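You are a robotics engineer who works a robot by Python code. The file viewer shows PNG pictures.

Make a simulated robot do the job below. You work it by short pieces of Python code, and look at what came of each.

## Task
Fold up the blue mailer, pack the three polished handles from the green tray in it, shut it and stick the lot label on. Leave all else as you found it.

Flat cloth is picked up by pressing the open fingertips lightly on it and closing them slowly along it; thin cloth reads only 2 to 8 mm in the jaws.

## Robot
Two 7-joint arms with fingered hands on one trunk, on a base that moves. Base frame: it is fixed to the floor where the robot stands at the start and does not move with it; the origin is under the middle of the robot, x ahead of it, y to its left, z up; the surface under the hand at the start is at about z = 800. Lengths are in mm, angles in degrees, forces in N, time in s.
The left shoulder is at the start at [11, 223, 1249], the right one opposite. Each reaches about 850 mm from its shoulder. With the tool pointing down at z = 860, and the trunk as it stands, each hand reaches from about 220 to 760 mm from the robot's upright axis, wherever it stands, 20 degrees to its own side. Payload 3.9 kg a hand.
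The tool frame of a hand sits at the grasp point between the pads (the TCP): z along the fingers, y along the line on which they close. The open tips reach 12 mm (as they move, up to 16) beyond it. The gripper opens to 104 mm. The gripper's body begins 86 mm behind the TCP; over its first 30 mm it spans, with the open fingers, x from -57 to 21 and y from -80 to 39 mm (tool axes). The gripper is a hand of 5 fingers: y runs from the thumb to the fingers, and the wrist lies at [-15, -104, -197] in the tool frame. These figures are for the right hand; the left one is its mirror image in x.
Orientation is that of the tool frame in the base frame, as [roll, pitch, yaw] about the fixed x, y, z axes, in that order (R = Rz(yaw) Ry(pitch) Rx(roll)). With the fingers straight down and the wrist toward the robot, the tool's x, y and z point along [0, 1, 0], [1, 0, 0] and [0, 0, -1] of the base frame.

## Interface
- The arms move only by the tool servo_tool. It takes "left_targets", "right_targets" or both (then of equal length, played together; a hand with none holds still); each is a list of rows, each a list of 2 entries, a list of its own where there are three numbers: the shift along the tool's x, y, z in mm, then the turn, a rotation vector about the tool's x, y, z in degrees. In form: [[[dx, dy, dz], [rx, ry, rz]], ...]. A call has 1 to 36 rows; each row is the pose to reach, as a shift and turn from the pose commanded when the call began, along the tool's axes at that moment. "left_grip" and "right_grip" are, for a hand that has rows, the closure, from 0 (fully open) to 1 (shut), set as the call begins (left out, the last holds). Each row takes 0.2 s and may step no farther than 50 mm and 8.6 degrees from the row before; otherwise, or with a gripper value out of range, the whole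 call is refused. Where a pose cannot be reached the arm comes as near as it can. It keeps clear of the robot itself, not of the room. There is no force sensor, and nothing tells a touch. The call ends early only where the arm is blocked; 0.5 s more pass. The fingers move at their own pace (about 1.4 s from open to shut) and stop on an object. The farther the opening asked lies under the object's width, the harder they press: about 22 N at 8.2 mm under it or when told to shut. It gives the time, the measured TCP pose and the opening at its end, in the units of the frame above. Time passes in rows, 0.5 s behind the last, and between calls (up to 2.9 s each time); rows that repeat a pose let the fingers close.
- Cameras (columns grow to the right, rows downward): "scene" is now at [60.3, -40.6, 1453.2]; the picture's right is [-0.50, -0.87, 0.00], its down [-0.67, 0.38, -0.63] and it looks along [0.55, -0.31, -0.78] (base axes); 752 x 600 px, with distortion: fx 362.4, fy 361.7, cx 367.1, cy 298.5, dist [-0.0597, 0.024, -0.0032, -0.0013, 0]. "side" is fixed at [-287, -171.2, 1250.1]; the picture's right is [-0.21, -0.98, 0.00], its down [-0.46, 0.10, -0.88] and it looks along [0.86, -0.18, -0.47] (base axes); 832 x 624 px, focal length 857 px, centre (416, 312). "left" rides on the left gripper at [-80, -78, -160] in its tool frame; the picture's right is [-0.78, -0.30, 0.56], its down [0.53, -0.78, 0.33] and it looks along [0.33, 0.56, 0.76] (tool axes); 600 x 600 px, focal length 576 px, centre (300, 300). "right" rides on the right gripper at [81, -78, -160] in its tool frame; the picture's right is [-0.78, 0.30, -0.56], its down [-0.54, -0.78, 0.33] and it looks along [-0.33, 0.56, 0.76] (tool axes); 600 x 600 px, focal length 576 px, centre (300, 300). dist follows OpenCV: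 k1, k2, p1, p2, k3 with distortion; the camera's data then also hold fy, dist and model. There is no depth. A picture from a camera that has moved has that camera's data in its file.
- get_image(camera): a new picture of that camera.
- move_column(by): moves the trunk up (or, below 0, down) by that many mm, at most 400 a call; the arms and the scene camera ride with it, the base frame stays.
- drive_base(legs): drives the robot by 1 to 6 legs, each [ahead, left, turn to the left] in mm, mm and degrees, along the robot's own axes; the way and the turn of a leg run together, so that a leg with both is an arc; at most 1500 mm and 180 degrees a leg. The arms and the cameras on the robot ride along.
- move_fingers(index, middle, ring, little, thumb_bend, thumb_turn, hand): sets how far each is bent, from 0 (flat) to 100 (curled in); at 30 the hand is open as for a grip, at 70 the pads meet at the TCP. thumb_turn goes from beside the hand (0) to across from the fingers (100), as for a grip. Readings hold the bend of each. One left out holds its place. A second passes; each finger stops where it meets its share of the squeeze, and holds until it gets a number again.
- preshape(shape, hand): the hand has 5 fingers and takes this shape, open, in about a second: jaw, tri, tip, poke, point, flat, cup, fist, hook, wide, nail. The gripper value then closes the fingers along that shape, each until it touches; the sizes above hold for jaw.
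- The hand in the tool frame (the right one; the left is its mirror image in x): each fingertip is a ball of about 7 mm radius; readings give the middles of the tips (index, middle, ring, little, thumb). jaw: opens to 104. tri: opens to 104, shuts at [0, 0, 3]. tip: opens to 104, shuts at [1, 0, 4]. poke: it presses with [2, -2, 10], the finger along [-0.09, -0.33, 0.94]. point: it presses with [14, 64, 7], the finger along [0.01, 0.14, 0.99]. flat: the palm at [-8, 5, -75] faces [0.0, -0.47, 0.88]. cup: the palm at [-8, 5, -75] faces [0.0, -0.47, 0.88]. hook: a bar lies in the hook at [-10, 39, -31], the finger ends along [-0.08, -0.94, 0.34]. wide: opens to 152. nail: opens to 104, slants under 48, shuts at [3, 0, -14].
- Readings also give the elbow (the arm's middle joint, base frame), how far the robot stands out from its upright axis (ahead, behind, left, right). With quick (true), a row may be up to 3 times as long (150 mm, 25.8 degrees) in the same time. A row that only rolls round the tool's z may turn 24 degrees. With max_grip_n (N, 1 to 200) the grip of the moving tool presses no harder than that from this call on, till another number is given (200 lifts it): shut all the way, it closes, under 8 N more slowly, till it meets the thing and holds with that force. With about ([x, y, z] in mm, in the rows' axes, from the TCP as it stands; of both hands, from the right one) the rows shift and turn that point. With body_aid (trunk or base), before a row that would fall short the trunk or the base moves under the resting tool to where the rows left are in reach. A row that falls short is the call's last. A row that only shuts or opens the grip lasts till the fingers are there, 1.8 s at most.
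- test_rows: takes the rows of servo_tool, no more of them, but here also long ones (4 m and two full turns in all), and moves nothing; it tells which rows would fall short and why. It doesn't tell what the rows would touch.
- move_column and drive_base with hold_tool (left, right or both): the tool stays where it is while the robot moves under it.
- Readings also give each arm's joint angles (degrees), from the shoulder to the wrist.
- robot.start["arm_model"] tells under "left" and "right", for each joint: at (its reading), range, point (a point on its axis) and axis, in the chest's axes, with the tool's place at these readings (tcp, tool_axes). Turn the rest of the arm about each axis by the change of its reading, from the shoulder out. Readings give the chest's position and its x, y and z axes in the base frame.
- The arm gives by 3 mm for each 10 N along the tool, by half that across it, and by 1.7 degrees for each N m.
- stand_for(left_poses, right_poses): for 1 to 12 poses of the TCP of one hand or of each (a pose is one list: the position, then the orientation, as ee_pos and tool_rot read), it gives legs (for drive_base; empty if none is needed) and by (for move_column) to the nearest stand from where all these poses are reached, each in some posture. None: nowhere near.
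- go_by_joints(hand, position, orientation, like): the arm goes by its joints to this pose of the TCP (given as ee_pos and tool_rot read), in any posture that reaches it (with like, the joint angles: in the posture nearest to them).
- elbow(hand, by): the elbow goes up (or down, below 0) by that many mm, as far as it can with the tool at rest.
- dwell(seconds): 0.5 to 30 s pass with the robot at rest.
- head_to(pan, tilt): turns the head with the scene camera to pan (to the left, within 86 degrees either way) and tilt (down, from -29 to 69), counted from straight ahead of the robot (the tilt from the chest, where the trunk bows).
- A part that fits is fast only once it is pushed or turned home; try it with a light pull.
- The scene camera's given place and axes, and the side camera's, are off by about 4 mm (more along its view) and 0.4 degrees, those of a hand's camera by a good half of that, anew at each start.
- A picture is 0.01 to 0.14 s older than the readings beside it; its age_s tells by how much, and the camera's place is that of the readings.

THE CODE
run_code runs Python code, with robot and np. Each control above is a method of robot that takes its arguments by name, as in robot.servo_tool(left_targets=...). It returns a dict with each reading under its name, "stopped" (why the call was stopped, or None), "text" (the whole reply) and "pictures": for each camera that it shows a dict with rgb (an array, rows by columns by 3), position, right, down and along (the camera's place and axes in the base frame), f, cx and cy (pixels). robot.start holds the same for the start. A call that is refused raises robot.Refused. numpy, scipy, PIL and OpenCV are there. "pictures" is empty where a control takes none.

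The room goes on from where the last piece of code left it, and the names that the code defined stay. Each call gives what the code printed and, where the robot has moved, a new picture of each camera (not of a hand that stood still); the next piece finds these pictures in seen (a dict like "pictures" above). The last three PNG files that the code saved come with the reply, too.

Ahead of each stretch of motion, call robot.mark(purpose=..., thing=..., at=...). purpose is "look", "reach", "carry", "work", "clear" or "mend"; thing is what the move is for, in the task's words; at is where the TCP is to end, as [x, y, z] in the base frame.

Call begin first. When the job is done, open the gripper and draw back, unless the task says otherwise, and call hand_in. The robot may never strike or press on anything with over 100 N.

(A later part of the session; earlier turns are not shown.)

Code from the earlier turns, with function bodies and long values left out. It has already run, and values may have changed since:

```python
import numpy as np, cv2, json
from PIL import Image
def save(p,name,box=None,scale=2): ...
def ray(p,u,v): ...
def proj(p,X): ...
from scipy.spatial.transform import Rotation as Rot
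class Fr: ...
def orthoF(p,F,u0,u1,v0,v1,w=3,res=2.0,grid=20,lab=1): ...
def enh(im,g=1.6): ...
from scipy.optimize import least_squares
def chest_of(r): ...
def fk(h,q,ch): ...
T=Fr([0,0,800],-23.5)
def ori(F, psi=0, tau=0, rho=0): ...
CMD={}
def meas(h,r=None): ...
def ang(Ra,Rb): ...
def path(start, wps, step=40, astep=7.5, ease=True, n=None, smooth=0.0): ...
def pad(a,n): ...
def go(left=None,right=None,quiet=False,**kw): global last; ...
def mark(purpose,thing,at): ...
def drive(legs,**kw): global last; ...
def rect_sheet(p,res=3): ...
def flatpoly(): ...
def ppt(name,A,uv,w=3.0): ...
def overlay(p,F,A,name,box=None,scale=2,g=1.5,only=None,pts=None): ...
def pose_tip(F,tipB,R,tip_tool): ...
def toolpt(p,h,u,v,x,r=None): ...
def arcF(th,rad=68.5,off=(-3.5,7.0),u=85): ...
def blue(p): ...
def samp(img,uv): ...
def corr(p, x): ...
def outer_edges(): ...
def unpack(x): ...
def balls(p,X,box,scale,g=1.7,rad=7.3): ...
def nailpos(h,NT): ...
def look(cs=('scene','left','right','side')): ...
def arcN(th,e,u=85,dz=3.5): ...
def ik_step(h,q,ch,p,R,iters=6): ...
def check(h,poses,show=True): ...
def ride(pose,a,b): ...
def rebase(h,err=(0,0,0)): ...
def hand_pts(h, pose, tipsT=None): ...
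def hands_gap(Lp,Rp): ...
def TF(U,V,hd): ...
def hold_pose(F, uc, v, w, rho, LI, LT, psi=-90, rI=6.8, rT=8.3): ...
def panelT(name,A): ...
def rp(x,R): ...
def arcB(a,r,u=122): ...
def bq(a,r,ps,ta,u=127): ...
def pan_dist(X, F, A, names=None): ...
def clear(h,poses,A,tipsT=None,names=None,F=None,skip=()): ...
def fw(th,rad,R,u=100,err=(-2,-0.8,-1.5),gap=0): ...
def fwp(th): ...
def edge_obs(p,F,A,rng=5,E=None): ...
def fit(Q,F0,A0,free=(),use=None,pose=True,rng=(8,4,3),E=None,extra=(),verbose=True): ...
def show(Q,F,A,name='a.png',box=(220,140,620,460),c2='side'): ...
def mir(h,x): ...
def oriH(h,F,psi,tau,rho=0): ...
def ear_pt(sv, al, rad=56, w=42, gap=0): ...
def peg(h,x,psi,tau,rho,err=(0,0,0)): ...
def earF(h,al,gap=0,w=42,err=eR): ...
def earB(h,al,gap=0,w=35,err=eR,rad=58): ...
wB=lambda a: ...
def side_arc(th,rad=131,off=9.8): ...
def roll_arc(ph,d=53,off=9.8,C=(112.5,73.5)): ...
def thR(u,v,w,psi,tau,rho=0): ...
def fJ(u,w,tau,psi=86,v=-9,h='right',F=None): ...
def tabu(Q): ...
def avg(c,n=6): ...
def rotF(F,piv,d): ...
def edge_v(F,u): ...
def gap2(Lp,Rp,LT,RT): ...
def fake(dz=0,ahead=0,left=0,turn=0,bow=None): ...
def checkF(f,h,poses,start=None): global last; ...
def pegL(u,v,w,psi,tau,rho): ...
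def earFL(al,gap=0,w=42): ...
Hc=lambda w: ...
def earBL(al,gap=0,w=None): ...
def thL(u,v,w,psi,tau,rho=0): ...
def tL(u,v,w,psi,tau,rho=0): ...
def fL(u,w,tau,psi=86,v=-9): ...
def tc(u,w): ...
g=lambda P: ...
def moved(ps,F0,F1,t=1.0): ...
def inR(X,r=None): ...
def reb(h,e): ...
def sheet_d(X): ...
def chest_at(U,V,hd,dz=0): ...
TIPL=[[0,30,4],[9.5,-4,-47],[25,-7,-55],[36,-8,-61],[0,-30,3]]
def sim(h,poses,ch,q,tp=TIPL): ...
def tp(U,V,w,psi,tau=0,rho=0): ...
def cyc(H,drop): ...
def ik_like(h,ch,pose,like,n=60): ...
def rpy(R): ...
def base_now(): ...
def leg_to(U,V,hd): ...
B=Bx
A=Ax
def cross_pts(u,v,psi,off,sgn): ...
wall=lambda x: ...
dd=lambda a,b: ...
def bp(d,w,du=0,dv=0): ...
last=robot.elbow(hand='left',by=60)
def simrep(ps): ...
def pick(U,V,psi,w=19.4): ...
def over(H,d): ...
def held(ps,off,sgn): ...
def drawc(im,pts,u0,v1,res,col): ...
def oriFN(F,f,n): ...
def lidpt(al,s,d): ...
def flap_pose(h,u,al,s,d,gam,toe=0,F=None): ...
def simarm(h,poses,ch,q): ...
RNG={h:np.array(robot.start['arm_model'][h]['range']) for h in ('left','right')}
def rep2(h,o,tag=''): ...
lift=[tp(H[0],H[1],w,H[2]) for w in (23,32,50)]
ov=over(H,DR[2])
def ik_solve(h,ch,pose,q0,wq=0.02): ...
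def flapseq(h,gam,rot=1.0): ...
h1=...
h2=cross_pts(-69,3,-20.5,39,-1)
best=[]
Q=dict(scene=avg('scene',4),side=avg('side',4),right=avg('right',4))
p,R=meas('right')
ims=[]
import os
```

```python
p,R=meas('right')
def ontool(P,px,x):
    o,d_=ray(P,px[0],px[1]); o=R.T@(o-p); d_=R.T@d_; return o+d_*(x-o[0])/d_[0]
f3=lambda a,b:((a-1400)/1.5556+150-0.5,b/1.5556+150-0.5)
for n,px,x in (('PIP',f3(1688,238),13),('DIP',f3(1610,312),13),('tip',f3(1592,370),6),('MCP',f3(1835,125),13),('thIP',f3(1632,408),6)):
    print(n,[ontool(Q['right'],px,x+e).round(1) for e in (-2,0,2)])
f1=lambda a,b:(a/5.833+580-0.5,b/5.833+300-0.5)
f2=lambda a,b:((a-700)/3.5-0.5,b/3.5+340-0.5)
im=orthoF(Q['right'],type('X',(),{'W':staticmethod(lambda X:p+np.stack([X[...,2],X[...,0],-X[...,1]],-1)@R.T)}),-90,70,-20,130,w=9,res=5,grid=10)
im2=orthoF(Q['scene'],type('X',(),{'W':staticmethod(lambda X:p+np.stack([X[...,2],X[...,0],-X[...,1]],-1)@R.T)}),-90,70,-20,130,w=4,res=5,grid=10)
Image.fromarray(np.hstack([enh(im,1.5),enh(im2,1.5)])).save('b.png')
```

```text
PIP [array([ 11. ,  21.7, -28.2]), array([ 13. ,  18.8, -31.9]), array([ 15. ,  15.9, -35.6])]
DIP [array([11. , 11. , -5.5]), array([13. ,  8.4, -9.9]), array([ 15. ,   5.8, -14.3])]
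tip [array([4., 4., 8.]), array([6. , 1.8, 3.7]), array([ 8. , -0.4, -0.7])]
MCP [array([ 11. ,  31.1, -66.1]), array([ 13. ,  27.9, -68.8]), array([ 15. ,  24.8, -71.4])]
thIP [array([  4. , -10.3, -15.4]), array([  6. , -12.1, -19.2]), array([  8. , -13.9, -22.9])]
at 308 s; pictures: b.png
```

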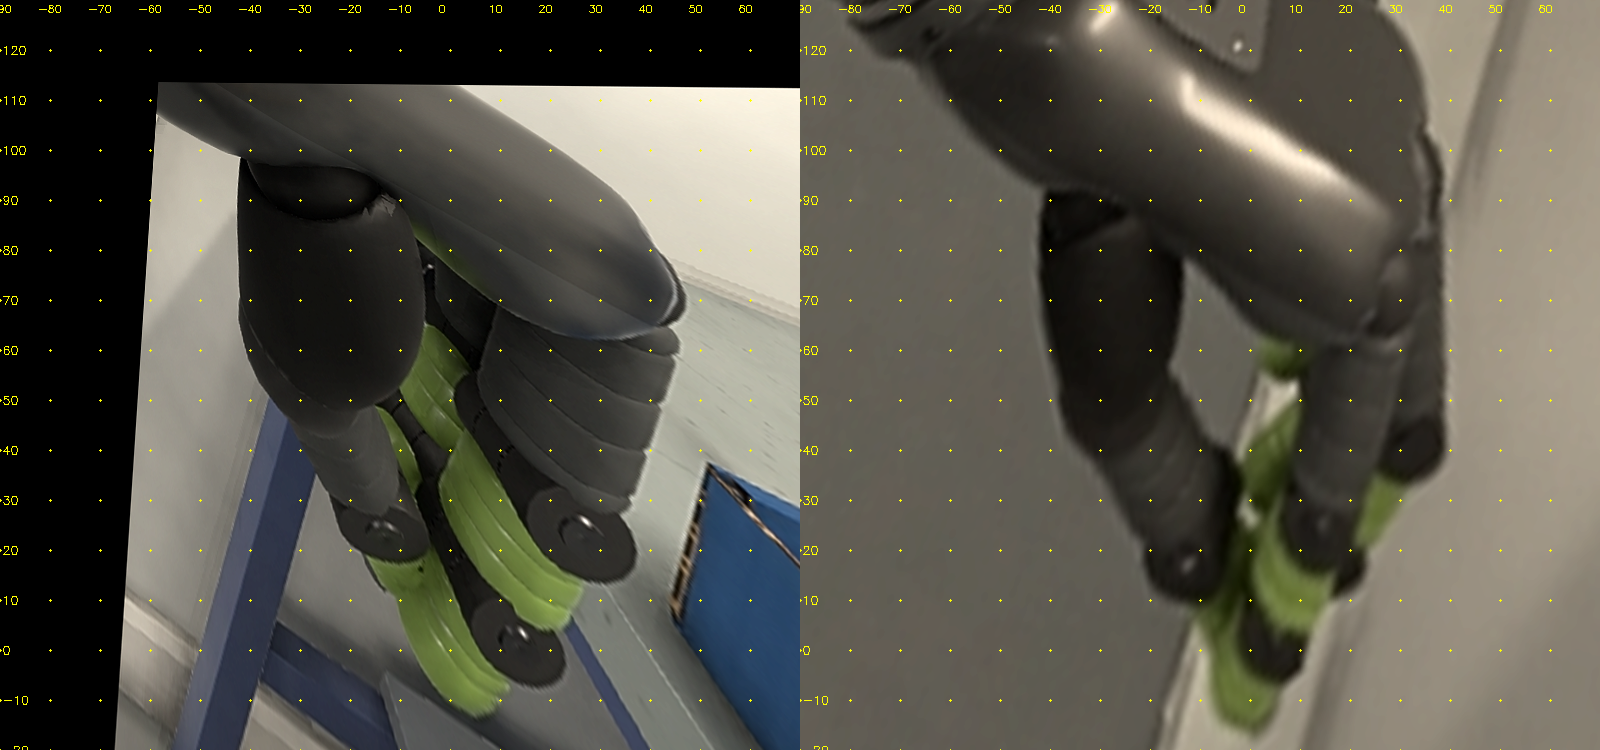

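```python
def hand_pts(h,pose,tipsT=None):
    m=1 if h=='right' else -1; p,R=pose
    tp_=np.array(tipsT if tipsT is not None else last[h+'_fingertips'],float)*[m,1,1]
    S=[((-15,-104,-197),58),((-15,-72,-152),36),((4,-45,-116),17),((-36,-45,-116),20),((6,-8,-93),16),((-18,-8,-97),20),((-40,-8,-97),18),((8,22,-72),16),((-17,26,-78),17),((-42,22,-80),16),((81,-78,-160),26),((55,-80,-163),12),((30,-80,-163),12)]
    t=tp_[4]; S+=[((t[0]*.3,-30+0.2*t[1],-72),15),((t[0]*.6,-22+0.55*t[1],-40+0.3*t[2]),11)]
    for i in range(4):
        t=tp_[i]
        if t[2]>-35: S.append(((t[0],18+0.52*t[1],-35+0.5*t[2]),9.5))
        else: S.append(((t[0],15,-38),9.5))
    out=[(p+R@(np.array(c,float)*[m,1,1]),r) for c,r in S]
    for i,tt in enumerate(tp_*[m,1,1]): out.append((p+R@tt,8.3 if i==4 else 7))
    return out
SHUT=[[6,7,4],[-11,7,4],[-27,8,0],[-42,10,-12],[0,-8,3]]
def jaw(h,g):
    O=np.array([[6,59,3],[-11,59,4],[-28,60,0],[-43,57,-19],[0,-60,2]],float); X=O+(np.array(SHUT)-O)*g; X[:,2]+=3*4*g*(1-g); return mir(h,X)
def BAR(y): return np.array([23.,y,-72-(22-y)*0.65])
def bar_pose(h,u,v,w,y,tau,psi=0,rho=0,F=None):
    F=F or B; m=1 if h=='right' else -1
    return pose_tip(F,[m*u,v,w],oriH(h,F,psi,tau,rho),mir(h,BAR(y)))
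def tuckpt(al,th,l,off=0):
    a=np.radians(al); t=np.radians(al-th); C=lidpt(al,150.5,0)
    return C+l*np.array([-np.cos(t),np.sin(t)])+off*np.array([np.sin(t),np.cos(t)])
print(tuckpt(90,0,55),tuckpt(90,100,55),tuckpt(25,105,42,9.8))
print('rho sign: wrist offset',(oriH('right',B,0,0,5)@[0,0,-100])@B.R)
def seqs():
    S={}
    S['tuck']=[(B.W([-5,*tuckpt(90,th,55)]),ori(B,0,-25-0.4*th)) for th in range(0,101,10)]
    for h in ('left','right'):
        S['A'+h]=[bar_pose(h,185,77,183,0,0)]+[bar_pose(h,109.5+61.5*np.cos(np.radians(f)),77-63*np.sin(np.radians(f)),183,0,0) for f in range(0,96,15)]
        S['B'+h]=[bar_pose(h,150,99,185,22,-15),bar_pose(h,105,87,185,22,-15)]+[bar_pose(h,105,*lidpt(al,112,-10),22,-15-0.3*(90-al)) for al in range(80,39,-10)]
    S['back']=[(B.W([140,60,170]),ori(B,35,-10)),(B.W([20,105,130]),ori(B,70,0)),(B.W([10,90,55]),ori(B,75,0))]
    S['push']=[(B.W([0,-60,200]),ori(B,0,-20)),(B.W([0,-45,115]),ori(B,0,-33)),(B.W([0,-62,77]),ori(B,0,-10))]
    return S
S=seqs()
d3=(64,-14,-22,0,0)
cur=last['robot x, y, heading']
carry=lift+path(lift[-1],ov[:3]+[tp(-340,480,325,-55,-3)],step=42,smooth=0.9)
oc=simarm('left',carry,chest_of(last),last['left_joint angles'])
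def chain(h,st,q,ch,segs):
    for tag,wps in segs:
        ps=path(st,wps); o=simarm(h,ps,ch,q); rep2(h,o,'  %-6s'%tag); st=ps[-1]; q=o[-1,8:]
for (U,V,hd,dz) in [(-80,0,-33,-70),(-80,0,-33,0),(-40,-20,-28,0)]:
    ch=chest_at(U,V,hd,dz); b=T.W([U,V,0]); print('--',U,V,hd,dz)
    st=ride(carry[-1],cur,[b[0],b[1],hd]); q=ik_like('left',ch,st,oc[-1,8:])
    chain('left',st,q,ch,[('place',[bp(d3,200,-50,-40),bp(d3,110),bp(d3,20)]),('toA',[bp(d3,130),S['Aleft'][0]]),('A',S['Aleft']),('B',S['Bleft']),('push',S['push'])])
    st=ride(CMD['right'],cur,[b[0],b[1],hd]); q=ik_like('right',ch,st,last['right_joint angles']); print('  right parked',T.L(st[0]).round(),T.L(fk('right',q,ch)[2][3]).round())
    chain('right',st,q,ch,[('toT',[(B.W([60,0,330]),ori(B,10,-25)),S['tuck'][0]]),('tuck',S['tuck']),('toA',[(B.W([100,20,300]),ori(B,0,-30)),S['Aright'][0]]),('A',S['Aright']),('B',S['Bright']),('back',S['back'])])
```

```text
[ 77.  278.5] [ 22.83557358 213.94935023] [-76.34366139  96.94387491]
rho sign: wrist offset [ 8.71557427e+00 -7.97756452e-16  9.96194698e+01]
-- -80 0 -33 -70
  place  left elbU -507..-247 elbz 257 wrU 50 reach 282..459 margin [78 26 50 10 89 13 84] q [ 72   3 -97  94  31 -80  88]
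  toA    left elbU -483..-247 elbz 266 wrU 50 reach 353..453 margin [ 89  26  51  25 122  24  83] q [ 77  47 -88 119  39 -84  87]
  A      left elbU -470..-410 elbz 294 wrU -109 reach 328..354 margin [ 93  56  58  19 125  17  73] q [ 76  33 -89 123  37 -98  99]
  B      left elbU -451..-378 elbz 252 wrU -102 reach 320..358 margin [ 93  49  39  17 130   4  62] q [  69   26 -108  126   -5 -111  110]
  push   left elbU -364..-216 elbz 221 wrU 27 reach 317..382 margin [ 96  21  42  17 147 -16  63] q [  64    3  -92  113   17 -117  105]
  right parked [304. 271. 132.] [ 376. -159.  197.]
  toT    right elbU 288..449 elbz 200 wrU 348 reach 232..345 margin [ 37  44  95   0  95  19 119] q [ 64  21 -52 121  18 -96  53]
  tuck   right elbU 294..334 elbz 150 wrU 51 reach 271..329 margin [104  45  73   7 110  20  91] q [ 38  34 -74 130 -54 -71  81]
  toA    right elbU 344..420 elbz 160 wrU 259 reach 249..435 margin [105  59  75   3 115  31  95] q [ 57  49 -57 100  49 -67  34]
  A      right elbU 405..416 elbz 242 wrU 245 reach 358..426 margin [113  72  88  26 117  39 122] q [ 53  49 -59 118  40 -76  50]
  B      right elbU 392..410 elbz 199 wrU 225 reach 320..404 margin [ 95  69  89  18 126  42 102] q [ 29  54 -56 126  -9 -55  70]
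  back   right elbU 313..439 elbz 212 wrU 266 reach 321..527 margin [ 92  49  70  18  67  52 106] q [ 71  26 -77  74  97 -60 -48]
-- -80 0 -33 0
  place  left elbU -520..-246 elbz 279 wrU 50 reach 267..496 margin [ 90  25  50   7 102  17  87] q [ 59   2 -97  84  22 -73  85]
  toA    left elbU -475..-248 elbz 287 wrU 50 reach 386..487 margin [102  26  51  32 132  29  85] q [ 64  44 -88 112  30 -78  87]
  A      left elbU -464..-411 elbz 314 wrU -109 reach 362..386 margin [106  55  57  27 135  23  76] q [ 62  32 -90 116  26 -92  96]
  B      left elbU -446..-388 elbz 269 wrU -102 reach 368..394 margin [106  50  42  28 141  13  64] q [  55   27 -105  115  -16 -102  108]
  push   left elbU -377..-239 elbz 241 wrU 27 reach 356..417 margin [111  24  42  25 150  -8  66] q [  51    5  -93  105    5 -108  101]
  right parked [304. 271. 132.] [ 354. -172.  247.]
  toT    right elbU 232..369 elbz 210 wrU 348 reach 248..355 margin [ 36  35 106   3 101  23 135] q [ 40  12 -41 119   2 -88  37]
  tuck   right elbU 238..265 elbz 140 wrU 51 reach 307..357 margin [70 37 98 15 92 29 91] q [  4  21 -47 118 -72 -40  81]
  toA    right elbU 259..367 elbz 144 wrU 260 reach 273..464 margin [ 72  46 102   8 104  36 101] q [ 36  38 -37  93  37 -67  22]
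  A      right elbU 349..363 elbz 221 wrU 245 reach 391..455 margin [ 95  60 107  33 129  40 137] q [ 29  37 -40 111  27 -75  35]
  B      right elbU 328..350 elbz 180 wrU 225 reach 372..438 margin [ 70  56 108  29 138  43 124] q [  4  36 -32 115 -10 -41  48]
  back   right elbU 279..415 elbz 194 wrU 266 reach 372..558 margin [ 74  43  78  29  74  52 115] q [ 58  20 -69  63  90 -61 -57]
-- -40 -20 -28 0
  place  left elbU -504..-246 elbz 277 wrU 50 reach 267..494 margin [ 90  27  51   7 101  21  93] q [ 59   4 -96  84  23 -69  78]
  toA    left elbU -456..-249 elbz 285 wrU 50 reach 407..485 margin [102  28  52  37 132  34  93] q [ 64  43 -86 106  32 -71  78]
  A      left elbU -446..-407 elbz 316 wrU -109 reach 377..411 margin [106  57  59  30 133  30  84] q [ 62  34 -88 113  27 -85  88]
  B      left elbU -433..-397 elbz 268 wrU -102 reach 374..409 margin [107  54  47  29 140  23  69] q [  52   31 -100  114  -19  -92  103]
  push   left elbU -387..-253 elbz 238 wrU 27 reach 350..407 margin [112  29  45  24 147  -2  71] q [  50    9  -91  107    3 -103   95]
  right parked [319. 283. 132.] [ 407. -153.  247.]
  toT    right elbU 242..411 elbz 202 wrU 374 reach 246..368 margin [ 36  33 106   2 102  19 133] q [ 41  10 -41 116  -3 -90  39]
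  tuck   right elbU 249..293 elbz 148 wrU 51 reach 322..370 margin [78 34 93 18 92 27 90] q [ 12  22 -54 116 -72 -52  82]
  toA    right elbU 300..385 elbz 151 wrU 260 reach 277..456 margin [ 78  46  95   9 101  31  98] q [ 34  36 -34  95  32 -70  26]
  A      right elbU 365..383 elbz 208 wrU 245 reach 389..448 margin [ 93  57 110  33 134  36 134] q [ 27  34 -37 111  22 -79  38]
  B      right elbU 350..369 elbz 171 wrU 225 reach 370..432 margin [ 70  54 110  28 143  39 121] q [  4  33 -33 115 -17 -46  51]
  back   right elbU 296..439 elbz 183 wrU 266 reach 368..560 margin [ 73  43  82  28  78  51 119] q [ 57  20 -65  62  86 -61 -53]
at 308 s; pictures: none, as the robot has not moved
```

```python
def push_pose(al,th,l=42,D=75,u=20,psi=-15,F=None):
    # left hand: thumb ball on the tuck at lever l, finger balls on the lid, D apart
    F=F or B; t=tuckpt(al,th,l,9.8)
    ss=np.linspace(40,160,241); P_=np.array([lidpt(al,s,-8.5) for s in ss]); De=D*np.cos(np.radians(psi))
    i=np.argmin(abs(np.linalg.norm(P_-t,axis=1)-De)); f=P_[i]; e=np.degrees(np.arctan2(*(f-t)[::-1]))
    return t,f,ss[i],e
for al,th in ((45,60),(38,70),(32,90),(28,105),(25,105),(19,103)): print(al,th,[np.round(x,1) for x in push_pose(al,th)])
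for psiB,tauB in ((75,0),(55,0),(55,-15),(40,0)):
  S['back']=[(B.W([125,80,170]),ori(B,20,-20)),(B.W([50,105,125]),ori(B,psiB-8,tauB)),(B.W([35,90,55]),ori(B,psiB,tauB))]
  S['push']=[(B.W([20,-60,200]),ori(B,-15,-20)),(B.W([20,-45,115]),ori(B,-15,-30)),(B.W([20,-62,77]),ori(B,-15,-15))]
  for (U,V,hd,dz) in [(-100,10,-33,15)]:
    ch=chest_at(U,V,hd,dz); b=T.W([U,V,0]); print('--',U,V,hd,dz,psiB,tauB)
    if psiB==75:
        st=ride(carry[-1],cur,[b[0],b[1],hd]); q=ik_like('left',ch,st,oc[-1,8:])
        chain('left',st,q,ch,[('place',[bp(d3,200,-50,-40),bp(d3,110),bp(d3,20)]),('toA',[bp(d3,130),S['Aleft'][0]]),('A',S['Aleft']),('B',S['Bleft']),('push',S['push'])])
    RW=(B.W([130,-70,300]),ori(B,15,-20))
    r0=ride(RW,[b[0],b[1],hd],cur); r0=(r0[0]-[0,0,75],r0[1])
    o=simarm('right',path(CMD['right'],[r0]),chest_of(last),last['right_joint angles'])
    q=ik_like('right',ch,RW,o[-1,8:])
    if psiB==75: rep2('right',o,'pre'); print(T.L(r0[0]).round())
    chain('right',RW,q,ch,[('toT',[(B.W([30,50,325]),ori(B,5,-25)),S['tuck'][0]]),('tuck',S['tuck']),('toA',[(B.W([100,20,300]),ori(B,0,-30)),S['Aright'][0]]),('A',S['Aright']),('B',S['Bright']),('back',S['back'])])
    A2=dict(A,lid=45,tuck=60,dustR=90,dustL=90)
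    print(clear('right',[S['back'][-1]],A2,SHUT), gap2(S['push'],S['back'][-1],jaw('left',.42),SHUT))
```

```text
45 60 [array([-72.5, 178. ]), array([ -1.5, 163.5]), np.float64(119.5), np.float64(-11.5)]
38 70 [array([-82.4, 151.7]), array([-10. , 151.7]), np.float64(117.0), np.float64(0.0)]
32 90 [array([-81.2, 122.3]), array([-10.5, 137.7]), np.float64(108.5), np.float64(12.3)]
28 105 [array([-74.9, 104.9]), array([ -6. , 126.7]), np.float64(98.5), np.float64(17.6)]
25 105 [array([-76.3,  96.9]), array([ -8.7, 122.3]), np.float64(98.5), np.float64(20.6)]
19 103 [array([-79.4,  81.3]), array([-14.8, 113.6]), np.float64(100.0), np.float64(26.6)]
-- -100 10 -33 15 75 0
  place  left elbU -542..-245 elbz 286 wrU 50 reach 263..512 margin [ 92  21  49   6 104  16  86] q [ 58  -2 -98  79  21 -72  85]
  toA    left elbU -478..-247 elbz 294 wrU 50 reach 390..503 margin [104  22  50  33 134  29  83] q [ 63  41 -89 111  27 -79  89]
  A      left elbU -466..-411 elbz 316 wrU -109 reach 370..391 margin [107  51  56  28 137  22  74] q [ 61  28 -91 114  24 -93  98]
  B      left elbU -446..-384 elbz 274 wrU -102 reach 380..403 margin [108  45  40  31 143  12  62] q [  53   22 -107  111  -16 -103  110]
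  push   left elbU -375..-261 elbz 266 wrU 8 reach 365..425 margin [108  24  41  27 150   5  64] q [  54    3 -101  103    1  -96   99]
pre right elbU -132..-21 elbz 207 wrU -12 reach 231..273 margin [ 36  72 114  -1  96  47 145] q [ 12  59  -3 145  51 -68  27]
[-48. 240. 223.]
  toT    right elbU 256..395 elbz 238 wrU 214 reach 241..342 margin [ 86  44 102   1 116  28 129] q [ 41  21 -45 122   6 -86  43]
  tuck   right elbU 262..282 elbz 170 wrU 51 reach 298..357 margin [72 45 96 13 89 32 83] q [  6  28 -50 119 -75 -44  89]
  toA    right elbU 274..381 elbz 175 wrU 260 reach 269..466 margin [ 72  53  99   7 100  43  92] q [ 39  44 -46  92  41 -60  25]
  A      right elbU 361..372 elbz 265 wrU 245 reach 391..457 margin [ 97  67 100  33 124  47 132] q [ 31  45 -47 111  30 -68  40]
  B      right elbU 336..361 elbz 217 wrU 225 reach 377..439 margin [ 70  63 100  30 135  51 114] q [  4  43 -36 114 -15 -37  58]
  back   right elbU 290..398 elbz 234 wrU 234 reach 378..558 margin [ 76  49  70  30  63  58 109] q [ 61  26 -77  63 101 -57 -63]
{'back': (-0.5, 0, 19), 'lid': (5.5, 0, 14), 'tuck': (10.4, 0, 10), 'dustR': (17.9, 0, 10), 'floor': (41.8, 0, 19)} (24, 19, 10)
-- -100 10 -33 15 55 0
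  toT    right elbU 256..395 elbz 238 wrU 214 reach 241..342 margin [ 86  44 102   1 116  28 129] q [ 41  21 -45 122   6 -86  43]
  tuck   right elbU 262..282 elbz 170 wrU 51 reach 298..357 margin [72 45 96 13 89 32 83] q [  6  28 -50 119 -75 -44  89]
  toA    right elbU 274..381 elbz 175 wrU 260 reach 269..466 margin [ 72  53  99   7 100  43  92] q [ 39  44 -46  92  41 -60  25]
  A      right elbU 361..372 elbz 265 wrU 245 reach 391..457 margin [ 97  67 100  33 124  47 132] q [ 31  45 -47 111  30 -68  40]
  B      right elbU 336..361 elbz 217 wrU 225 reach 377..439 margin [ 70  63 100  30 135  51 114] q [  4  43 -36 114 -15 -37  58]
  back   right elbU 313..396 elbz 234 wrU 231 reach 378..524 margin [ 76  54  69  30  79  66 117] q [ 59  31 -78  75  85 -46 -32]
{'back': (-2.5, 0, 23), 'lid': (-0.5, 0, 14), 'tuck': (6.3, 0, 10), 'dustR': (40.3, 0, 14), 'floor': (41.4, 0, 23)} (-14, 19, 10)
-- -100 10 -33 15 55 -15
  toT    right elbU 256..395 elbz 238 wrU 214 reach 241..342 margin [ 86  44 102   1 116  28 129] q [ 41  21 -45 122   6 -86  43]
  tuck   right elbU 262..282 elbz 170 wrU 51 reach 298..357 margin [72 45 96 13 89 32 83] q [  6  28 -50 119 -75 -44  89]
  toA    right elbU 274..381 elbz 175 wrU 260 reach 269..466 margin [ 72  53  99   7 100  43  92] q [ 39  44 -46  92  41 -60  25]
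  A      right elbU 361..372 elbz 265 wrU 245 reach 391..457 margin [ 97  67 100  33 124  47 132] q [ 31  45 -47 111  30 -68  40]
  B      right elbU 336..361 elbz 217 wrU 225 reach 377..439 margin [ 70  63 100  30 135  51 114] q [  4  43 -36 114 -15 -37  58]
  back   right elbU 332..396 elbz 234 wrU 232 reach 378..521 margin [ 76  59  70  30  61  77 117] q [ 52  36 -74  76 103 -34 -52]
{'tuck': (-15.8, 0, 10), 'lid': (-10.0, 0, 14), 'back': (-1.8, 0, 23), 'dustR': (4.3, 0, 11), 'inR': (37.4, 0, 14)} (22, 7, 10)
-- -100 10 -33 15 40 0
  toT    right elbU 256..395 elbz 238 wrU 214 reach 241..342 margin [ 86  44 102   1 116  28 129] q [ 41  21 -45 122   6 -86  43]
  tuck   right elbU 262..282 elbz 170 wrU 51 reach 298..357 margin [72 45 96 13 89 32 83] q [  6  28 -50 119 -75 -44  89]
  toA    right elbU 274..381 elbz 175 wrU 260 reach 269..466 margin [ 72  53  99   7 100  43  92] q [ 39  44 -46  92  41 -60  25]
  A      right elbU 361..372 elbz 265 wrU 245 reach 391..457 margin [ 97  67 100  33 124  47 132] q [ 31  45 -47 111  30 -68  40]
  B      right elbU 336..361 elbz 217 wrU 225 reach 377..439 margin [ 70  63 100  30 135  51 114] q [  4  43 -36 114 -15 -37  58]
  back   right elbU 318..396 elbz 233 wrU 230 reach 378..502 margin [ 76  56  71  30  99  65 117] q [ 56  33 -76  82  65 -44  -5]
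{'lid': (-4.2, 0, 14), 'back': (-4.0, 0, 23), 'tuck': (6.2, 0, 10), 'dustR': (27.8, 0, 0), 'floor': (41.2, 0, 23)} (-23, 20, 10)
at 308 s; pictures: none, as the robot has not moved
```

```python
mark('carry','third polished handle',B.W([64,-14,19]))
last=robot.move_column(by=75)
print(last['stopped'],last['chest position'],last['chest axes'],last['trunk travel left (down, up)'])
for h in ('left','right'):
    p,R=meas(h); print(h,(p-CMD[h][0]).round(1),ang(R,CMD[h][1]),last[h+'_joint angles'],last[h+'_finger_gap'])
```

```text
None [240.9, 405.6, 1266.5] [[0.4531, -0.8915, -0.0006], [0.8915, 0.4531, -0.0005], [0.0008, -0.0003, 1.0]] [-381.0, 10.0]
left [-0.8 -1.9 72.7] 0.2236067750451236 [37.3, 60.3, -41.6, 70.2, 61.0, -45.5, 12.0] 16.4
right [ 1.3  0.4 73.5] 0.2449489276434883 [-31.9, 48.9, 32.5, 133.8, 68.4, -56.7, -10.0] 0.0
at 310 s; pictures: scene, right, left, side
```

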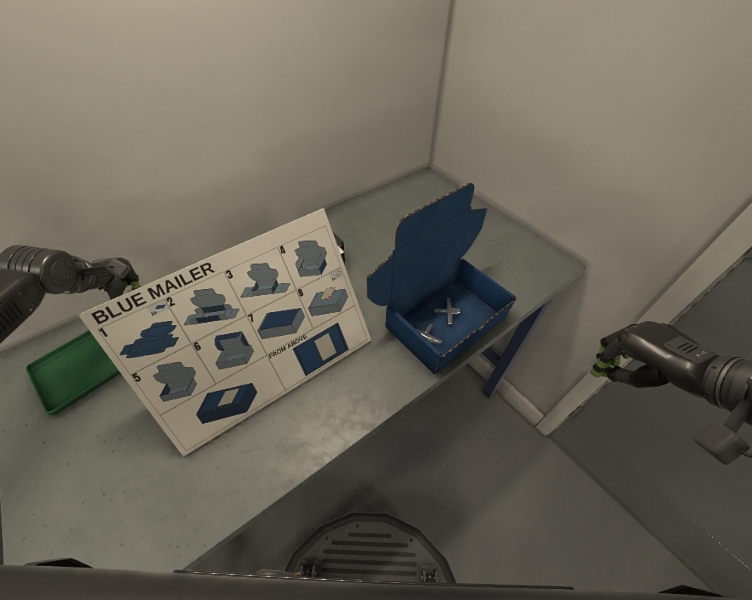

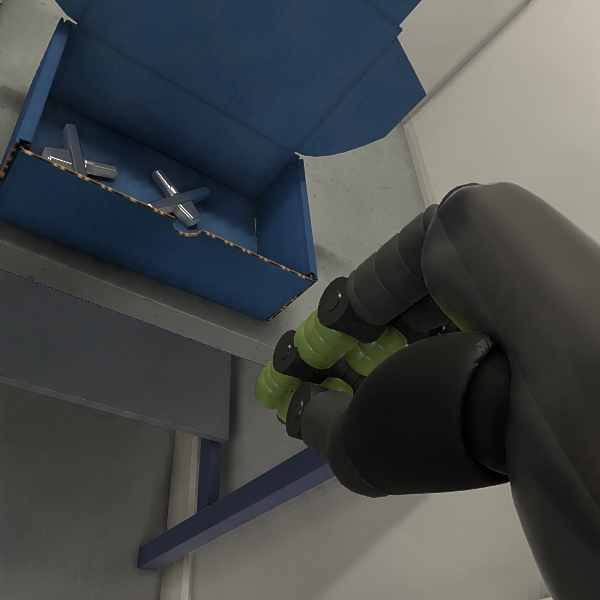

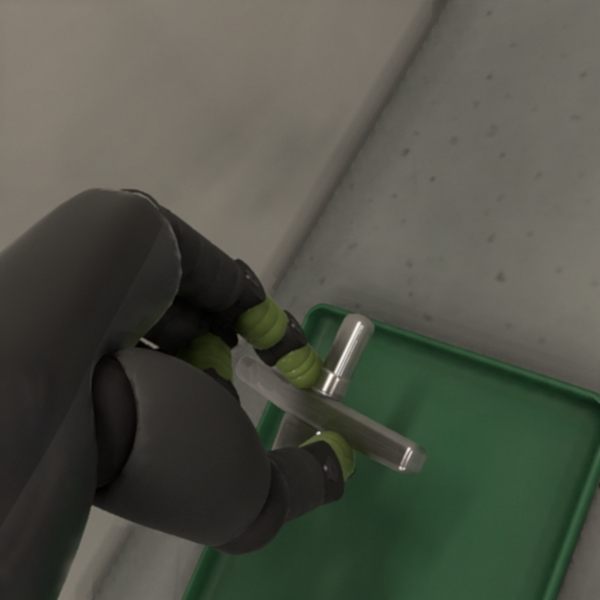

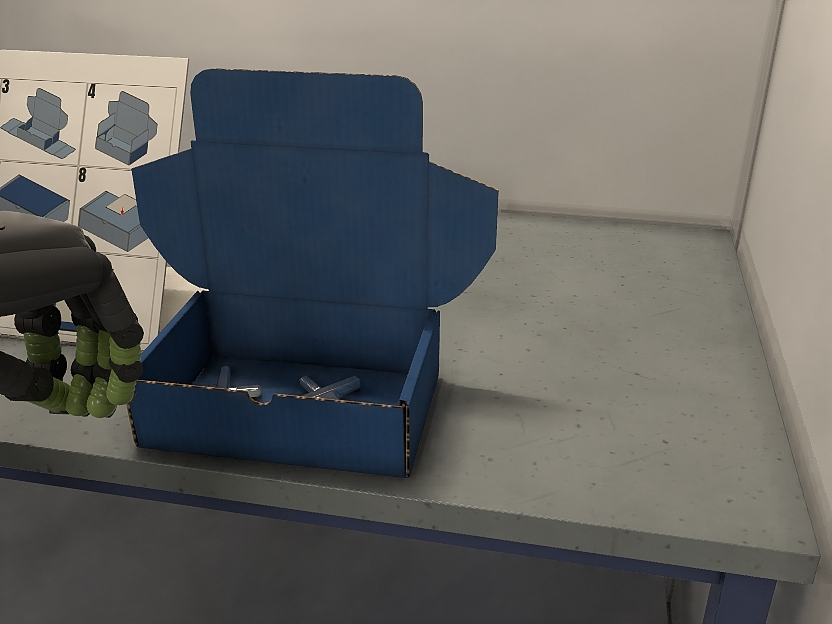

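```python
CMD['left']=(meas('left')[0]-T.R@[1.5,1,-1],CMD['left'][1]); CMD['right']=(CMD['right'][0]+[0,0,75],CMD['right'][1])
print(T.L(CMD['left'][0]),T.L(last['left_elbow']))
cur=last['robot x, y, heading']; U,V,hd,dz=-100,-5,-33,18.5
ch=chest_at(U,V,hd,dz); b=T.W([U,V,0]); new=[b[0],b[1],hd]
carry=path(CMD['left'],ov[:3]+[tp(-320,490,320,-55,-3)],step=42,smooth=0.9)
simrep(carry); oc=simarm('left',carry,chest_of(last),last['left_joint angles']); rep2('left',oc)
RW=(B.W([110,-30,315]),ori(B,15,-22)); r0=ride(RW,new,cur)
rp=path(CMD['right'],[r0],n=len(carry)); orr=simarm('right',rp,chest_of(last),last['right_joint angles']); rep2('right',orr); print(T.L(r0[0]).round(),hands_gap(carry,rp))
st=ride(carry[-1],cur,new); q=ik_like('left',ch,st,oc[-1,8:]); print(B.L(st[0]).round())
chain('left',st,q,ch,[('place',[bp(d3,200,-50,-40),bp(d3,110),bp(d3,20)]),('toA',[bp(d3,130),S['Aleft'][0]]),('A',S['Aleft']),('B',S['Bleft']),('push',S['push'])])
S['back']=[(B.W([125,80,170]),ori(B,20,-20)),(B.W([50,105,125]),ori(B,67,0)),(B.W([35,90,55]),ori(B,78,0))]
q=ik_like('right',ch,RW,orr[-1,8:])
chain('right',RW,q,ch,[('toT',[(B.W([30,50,325]),ori(B,5,-25)),S['tuck'][0]]),('tuck',S['tuck']),('toA',[(B.W([100,20,300]),ori(B,0,-30)),S['Aright'][0]]),('A',S['Aright']),('B',S['Bright']),('back',S['back'])])
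leg=leg_to(U,V,hd); print(leg)
# sweep during the drive
for t in np.linspace(0,1,6):
    m=[cur[0]+(new[0]-cur[0])*t,cur[1]+(new[1]-cur[1])*t,cur[2]+(hd-cur[2])*t]
    print(T.L(ride(carry[-1],cur,m)[0]).round(),T.L(ride(r0,cur,m)[0]).round(),T.L(ride((T.W(orr[-1,:3]),np.eye(3)),cur,m)[0]).round(),T.L(ride((T.W(oc[-1,:3]),np.eye(3)),cur,m)[0]).round())
```

```text
[-508.24556497  817.85112956   91.5       ] [-755.90945685  498.09365891  339.2       ]
15 reach 284..528 arm 50 hand 46 wall 63 [ 37.  47. -42.  74.  54. -98. -10.] [ 58.  94. -26. 134.  96. -48.  50.]
 left elbU -866..-662 elbz 347 wrU -422 reach 284..528 margin [103  53 105  10  68  17 122] q [ 58  47 -42 134  54 -98  50]
 right elbU -133..-13 elbz 275 wrU -8 reach 263..283 margin [ 35  70 115   6  96  40 147] q [ 27  47 -16 136  46 -75  25]
[-39. 298. 313.] (221, 'row', 14, (10, 10))
[-229.    3.  320.]
  place  left elbU -497..-250 elbz 244 wrU 50 reach 283..521 margin [112  21  65  10 113   9 101] q [ 47  -2 -82  76  11 -73  71]
  toA    left elbU -468..-251 elbz 249 wrU 50 reach 404..513 margin [112  21  65  36 144  25  98] q [ 46  37 -67 108  20 -83  74]
  A      left elbU -456..-407 elbz 255 wrU -109 reach 384..405 margin [110  49  75  31 145  20  91] q [ 45  26 -72 111  14 -95  81]
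  B      left elbU -443..-404 elbz 224 wrU -102 reach 392..415 margin [103  47  60  33 136  21  78] q [ 37  24 -87 109 -28 -94  94]
  push   left elbU -395..-270 elbz 216 wrU 8 reach 373..433 margin [104  25  57  29 137   8  80] q [ 40   5 -86 101 -12 -92  82]
  toT    right elbU 244..360 elbz 235 wrU 192 reach 279..357 margin [ 97  41 104   9 123  29 132] q [ 40  18 -43 118   5 -83  40]
  tuck   right elbU 239..267 elbz 162 wrU 51 reach 313..369 margin [69 43 99 16 88 34 85] q [  3  23 -44 116 -76 -38  87]
  toA    right elbU 249..367 elbz 166 wrU 260 reach 284..480 margin [ 70  48 104  10 101  44  95] q [ 39  41 -43  88  41 -60  22]
  A      right elbU 347..358 elbz 257 wrU 245 reach 406..471 margin [ 97  63 103  37 125  46 136] q [ 31  42 -44 107  30 -69  36]
  B      right elbU 321..348 elbz 208 wrU 225 reach 390..454 margin [ 71  60 103  33 135  50 120] q [  5  39 -34 111 -12 -36  52]
  back   right elbU 268..389 elbz 226 wrU 234 reach 391..578 margin [ 77  45  73  33  63  54 102] q [ 61  22 -74  55 101 -61 -70]
[66.4, -359.2, 30.4]
[-320.  490.  318.] [-39. 298. 313.] [ -13. -108.  275.] [-662.  537.  353.]
[-294.  484.  318.] [  6. 322. 313.] [ 75. -79. 275.] [-638.  494.  353.]
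[-268.  473.  318.] [ 47. 344. 313.] [157. -47. 275.] [-612.  447.  353.]
[-244.  457.  318.] [ 84. 362. 313.] [235. -15. 275.] [-583.  395.  353.]
[-219.  437.  318.] [117. 377. 313.] [307.  18. 275.] [-550.  339.  353.]
[-193.  411.  318.] [147. 388. 313.] [374.  50. 275.] [-512.  279.  353.]
at 310 s; pictures: none, as the robot has not moved
```

```python
mark('carry','third polished handle',B.W([64,-14,19]))
r=go(left=carry,right=rp)
if not r['stopped']:
    print(T.L(last['right_elbow']),last['stands out'])
    e=T.L(ride((np.array(last['right_elbow']),np.eye(3)),cur,new)[0]); print('right elbow after drive',e.round())
    if e[0]<400:
        drive([leg_to(U,V,hd)])
        for h in ('left','right'): print(h,B.L(meas(h)[0]).round(),T.L(last[h+'_elbow']).round(),last[h+'_finger_gap'])
```

```text
left B [-352.7   88.3  319.2] err [ 0.9  3.2 -0.8] aerr 0.1 gap 15.9 q [60.0, 48.2, -44.3, 133.6, 55.5, -96.5, 50.8] elbowT [-663.  541.  361.]
right B [ -77.9 -115.1  313.2] err [-0.2 -0.1 -1.8] aerr 0.3 gap 0.0 q [27.8, 46.1, -15.6, 135.9, 46.1, -75.9, 24.2] elbowT [ -11. -105.  268.]
[ -10.99025333 -104.88119151  268.3       ] [468.0, 312.0, 534.0, 534.0]
right elbow after drive [374.  54. 268.]
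drive None [36.6, 88.7, -32.8] T [-96.  -2.   0.] [469.0, 312.0, 533.0, 534.0]
left [-225.    6.  320.] [-511.  282.  361.] 15.9
right [113. -31. 312.] [373.  53. 268.] 0.0
at 317 s; pictures: scene, right, left, side
```

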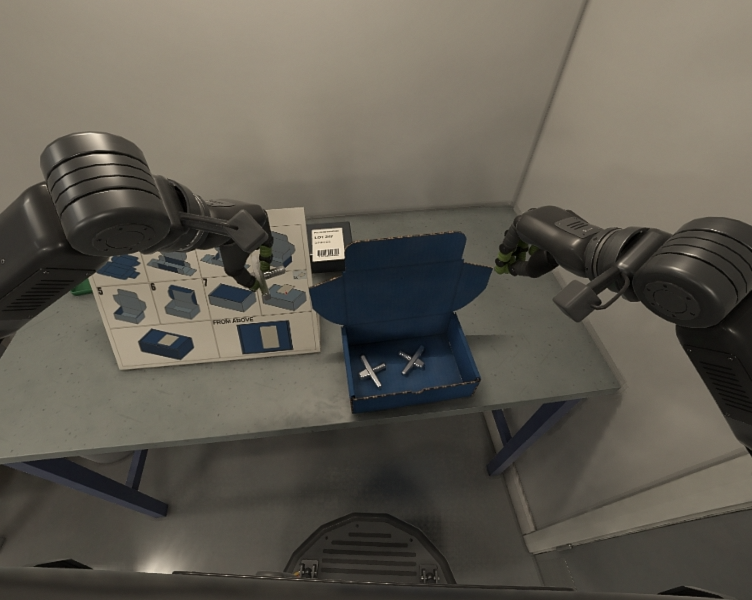

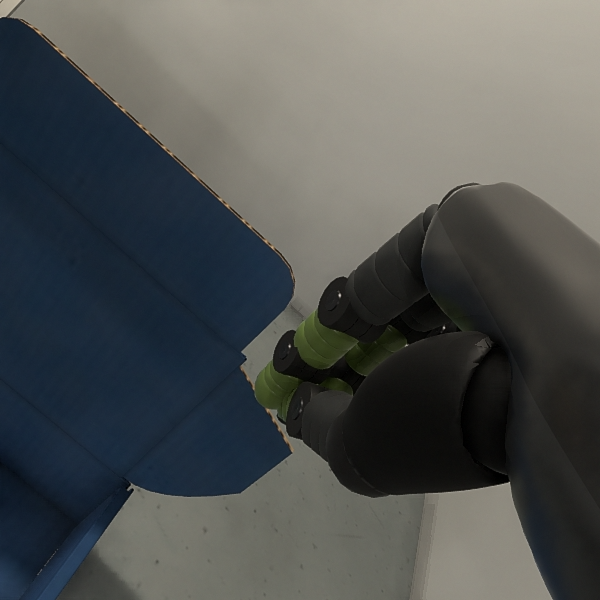

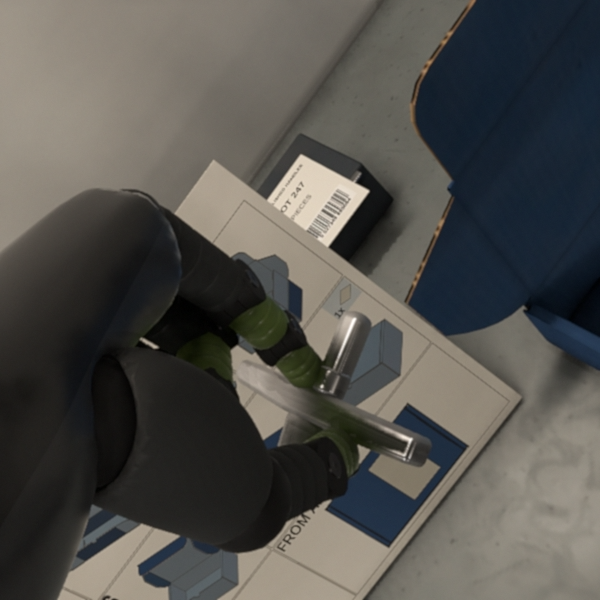

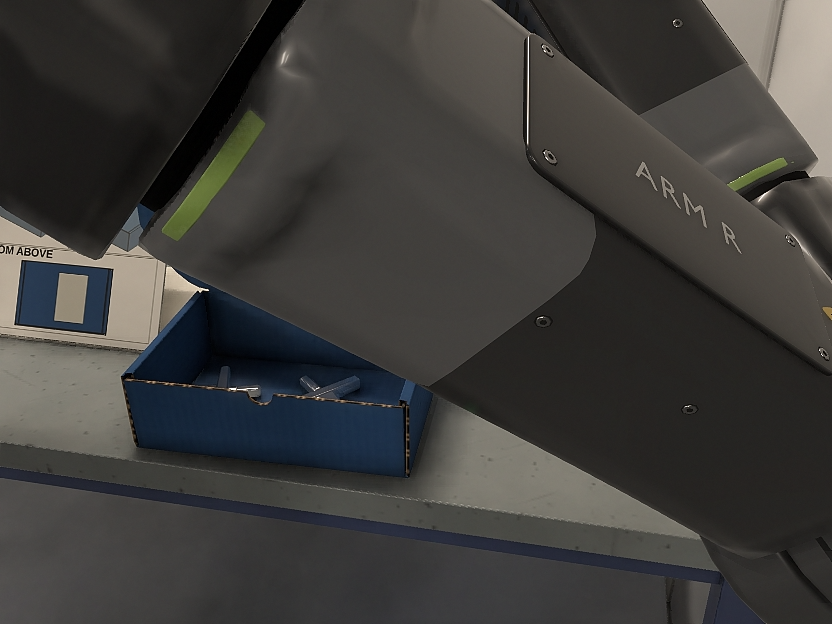

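```python
Q=dict(scene=avg('scene',5),right=avg('right',3),left=avg('left',3),side=avg('side',2))
A0=dict(A,tuck=0,dustL=0)
for use in (['scene'],['right'],['scene','right','left']):
    F1,A1=fit(Q,B,A0,free=('back','front','lid','tuck','dustR','dustL'),use=use)
ims=[overlay(Q['scene'],F1,A1,None,(290,200,530,440),3),overlay(Q['right'],F1,A1,None,None,1.2),overlay(Q['left'],F1,A1,None,None,1.2)]
Image.fromarray(np.hstack(ims)[:,:2000]).save('a.png')
Qlab=dict(Q)
save(enh(Q['scene']['rgb'],1.3),'b.png',(295,205,365,285),12)
```

```text
shift [ 2.15  2.77 -0.24] {'back': 69.8, 'front': 82.8, 'lid': 27.0, 'tuck': -7.8, 'dustR': 6.3, 'dustL': 5.0} {'scene': 101} med 0.24
shift [-1.2   8.65 -0.18] {'back': 87.1, 'front': 87.3, 'lid': 4.6, 'tuck': -2.0, 'dustR': 3.4, 'dustL': 0.0} {'right': 43} med 0.18
shift [-1.19  3.11 -0.21] {'back': 87.8, 'front': 82.6, 'lid': 2.5, 'tuck': -2.6, 'dustR': -0.7, 'dustL': 1.6} {'scene': 104, 'right': 46, 'left': 23} med 0.64
at 317 s; pictures: a.png, b.png
```

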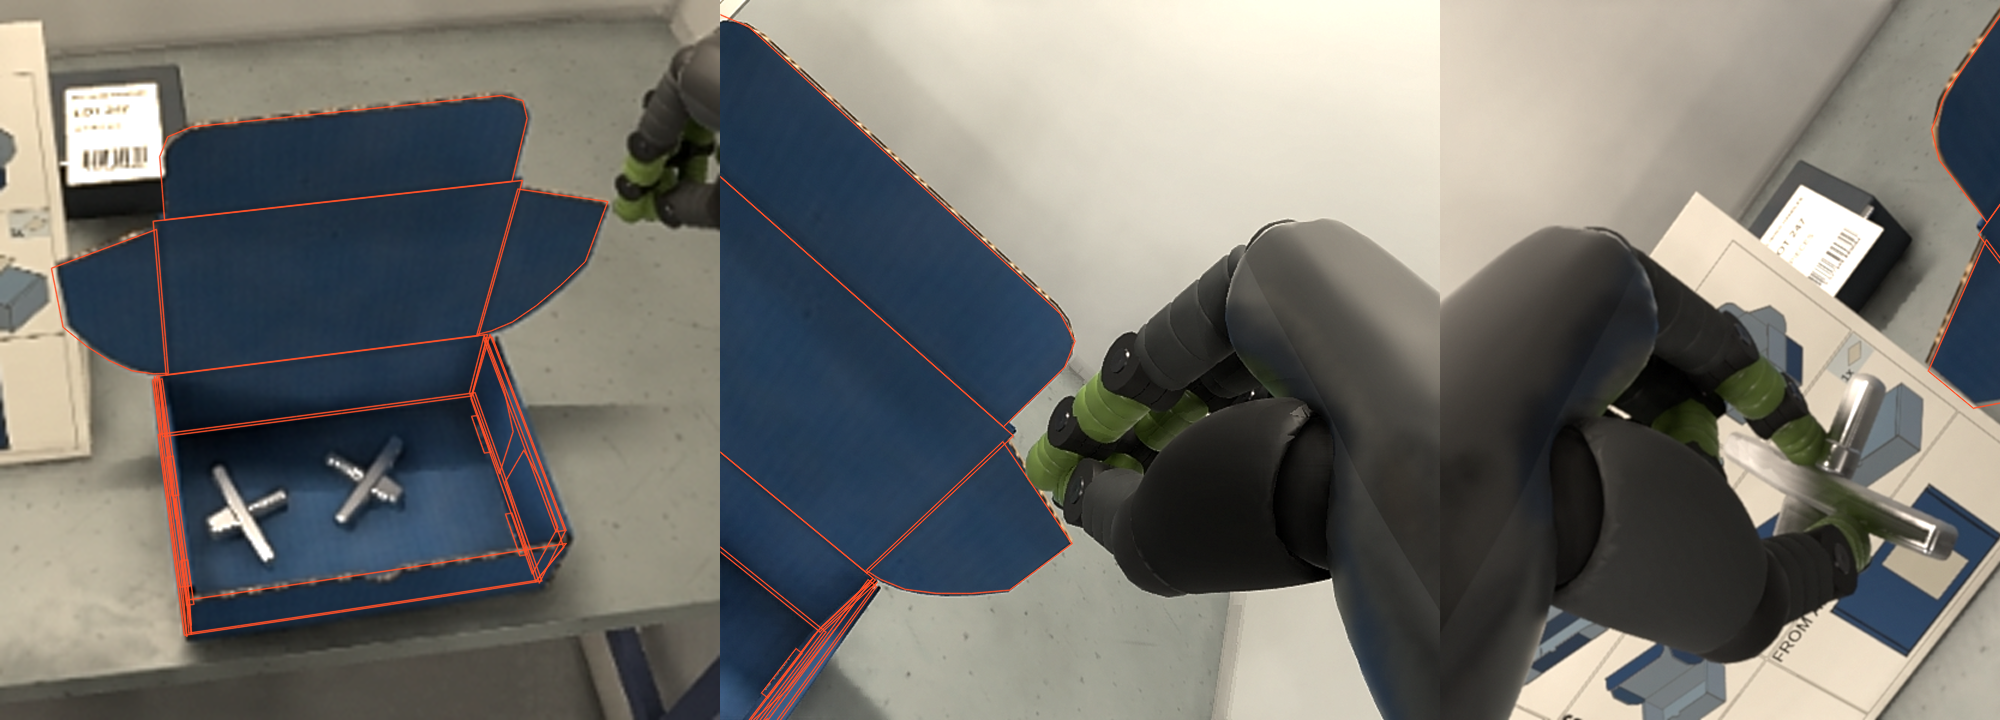

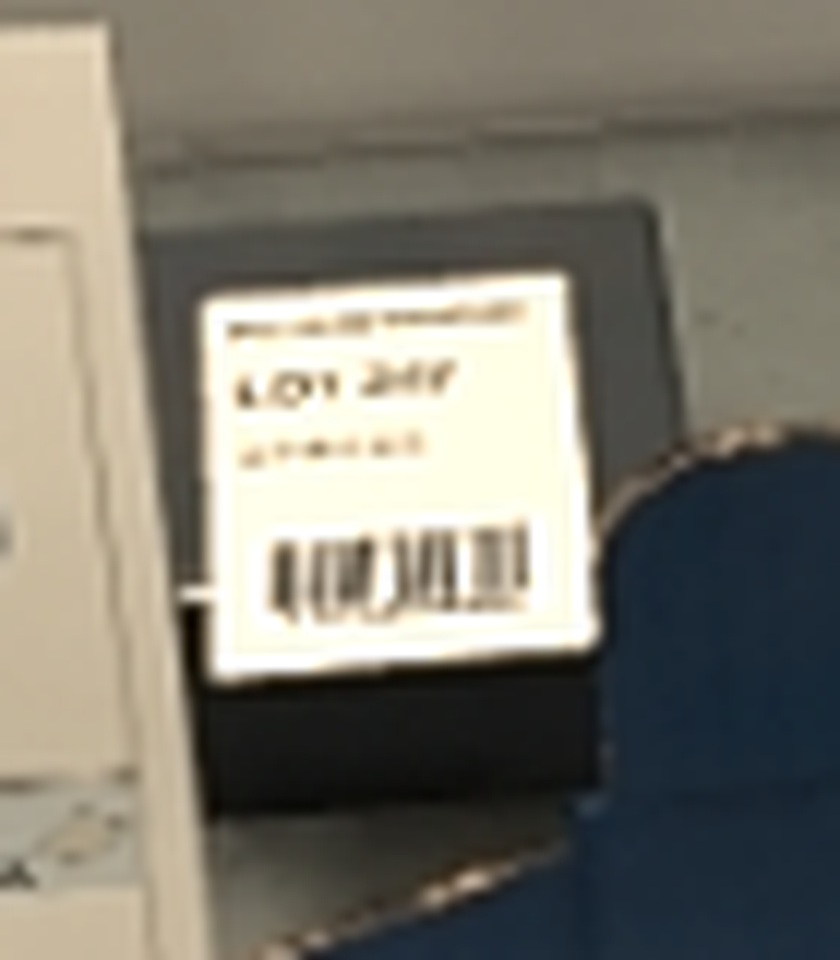

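```python
B=Fr(B.o+B.u*-0.8+B.v*2.2,B.hd-0.15); A=dict(A1,back=88.3,lid=2,tuck=-1,dustR=1,dustL=1,front=85.5)
reb('left',[1.5,1,-1]); reb('right',[-0.5,0,-2])
P=Q['left']; p,R=meas('left')
def ontoolz(P,px,z):
    o,d_=ray(P,px[0],px[1]); o=R.T@(o-p); d_=R.T@d_; return o+d_*(z-o[2])/d_[2]
a_,b_=ontoolz(P,(237,365),4),ontoolz(P,(430,457),4); print(a_,b_,(a_+b_)/2,np.degrees(np.arctan2(a_[0]-b_[0],a_[1]-b_[1])))
d3=(63,-14,-24,0,0)
ps=path(CMD['left'],[bp((-130,-30,-36,-4,0),200),bp((10,-22,-26,-2,0),128),bp(d3,85,-3,0)],step=42,smooth=0.9)+[bp(d3,w) for w in (56,34,24,20)]
print(len(ps),clear('left',ps,A,TIPL),hands_gap(ps,[CMD['right']]))
def held2(ps,off=39):
    m=(1e9,)
    for i,(p,R) in enumerate(ps):
        for c,r_ in cross_pts(0,0,0,off,-1):
            dd=pan_dist(p+R@[-c[0],c[1],6],B,A); dd.pop('floor'); k=min(dd,key=dd.get); m=min(m,(round(dd[k]-r_,1),k,i))
    return m
print(held2(ps)); o=simarm('left',ps,chest_of(last),last['left_joint angles']); rep2('left',o)
im=orthoF(Q['scene'],B,-125,125,-90,90,w=13,res=4,grid=20); drawc(im,cross_pts(d3[0]+1.5,d3[1]+1,d3[2],39,-1),-125,90,4,(255,0,0)); Image.fromarray(enh(im,1.3)).save('o.png')
```

```text
[24.91028882 30.9462931   4.        ] [-29.94469011 -33.25351498   4.        ] [-2.51720065 -1.15361094  4.        ] 40.51195072403343
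15 {'floor': (5.7, 14, 23), 'front': (19.8, 14, 14), 'inR': (20.7, 14, 7), 'topR': (21.3, 14, 7), 'outR': (26.5, 14, 7)} (64, 'row', 10, (0, 19))
(np.float64(16.0), 'inR', 11)
 left elbU -508..-254 elbz 228 wrU 44 reach 283..516 margin [109  22  70  10 111  19 107] q [ 43  -1 -77  78   8 -73  65]
at 317 s; pictures: o.png
```

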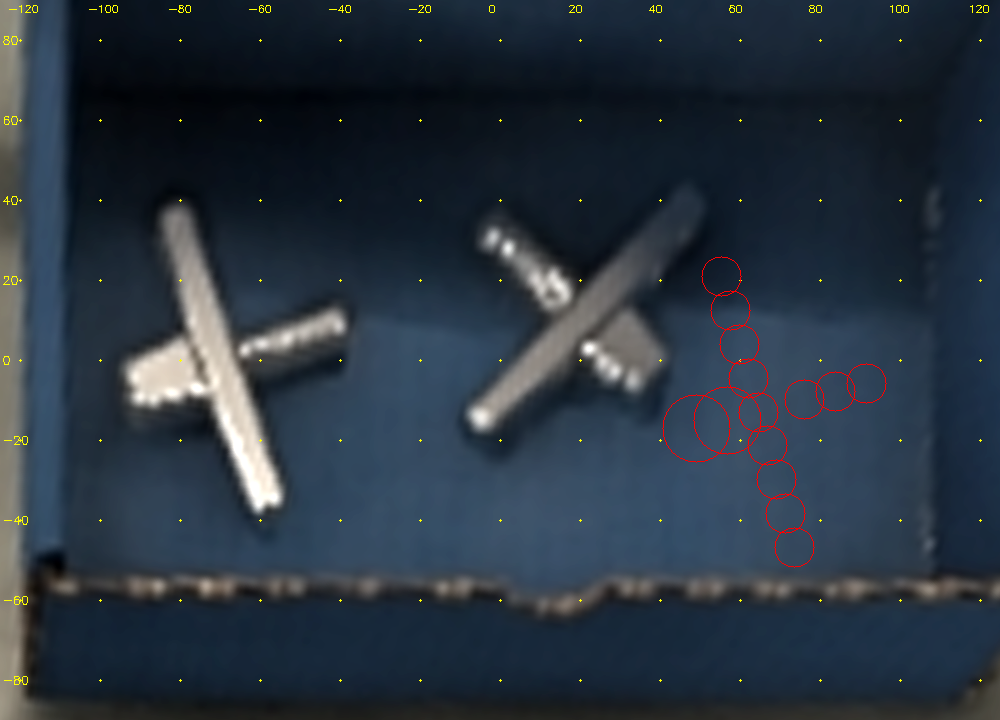

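```python
d3=(62,-15,-24,0,0)
ps=path(CMD['left'],[bp((-130,-30,-36,-4,0),200),bp((10,-22,-26,-2,0),128),bp(d3,85,-3,0)],step=42,smooth=0.9)+[bp(d3,w) for w in (56,34,24,20)]
mark('carry','third polished handle',ps[-1][0])
r=go(left=ps)
```

```text
left B [ 63.5 -12.9  20. ] err [ 1.5  2.1 -0. ] aerr 0.1 gap 15.5 q [42.7, -0.8, -76.6, 78.2, 8.1, -72.8, 64.5] elbowT [-253.  259.  223.]
at 321 s; pictures: scene, left, side
```

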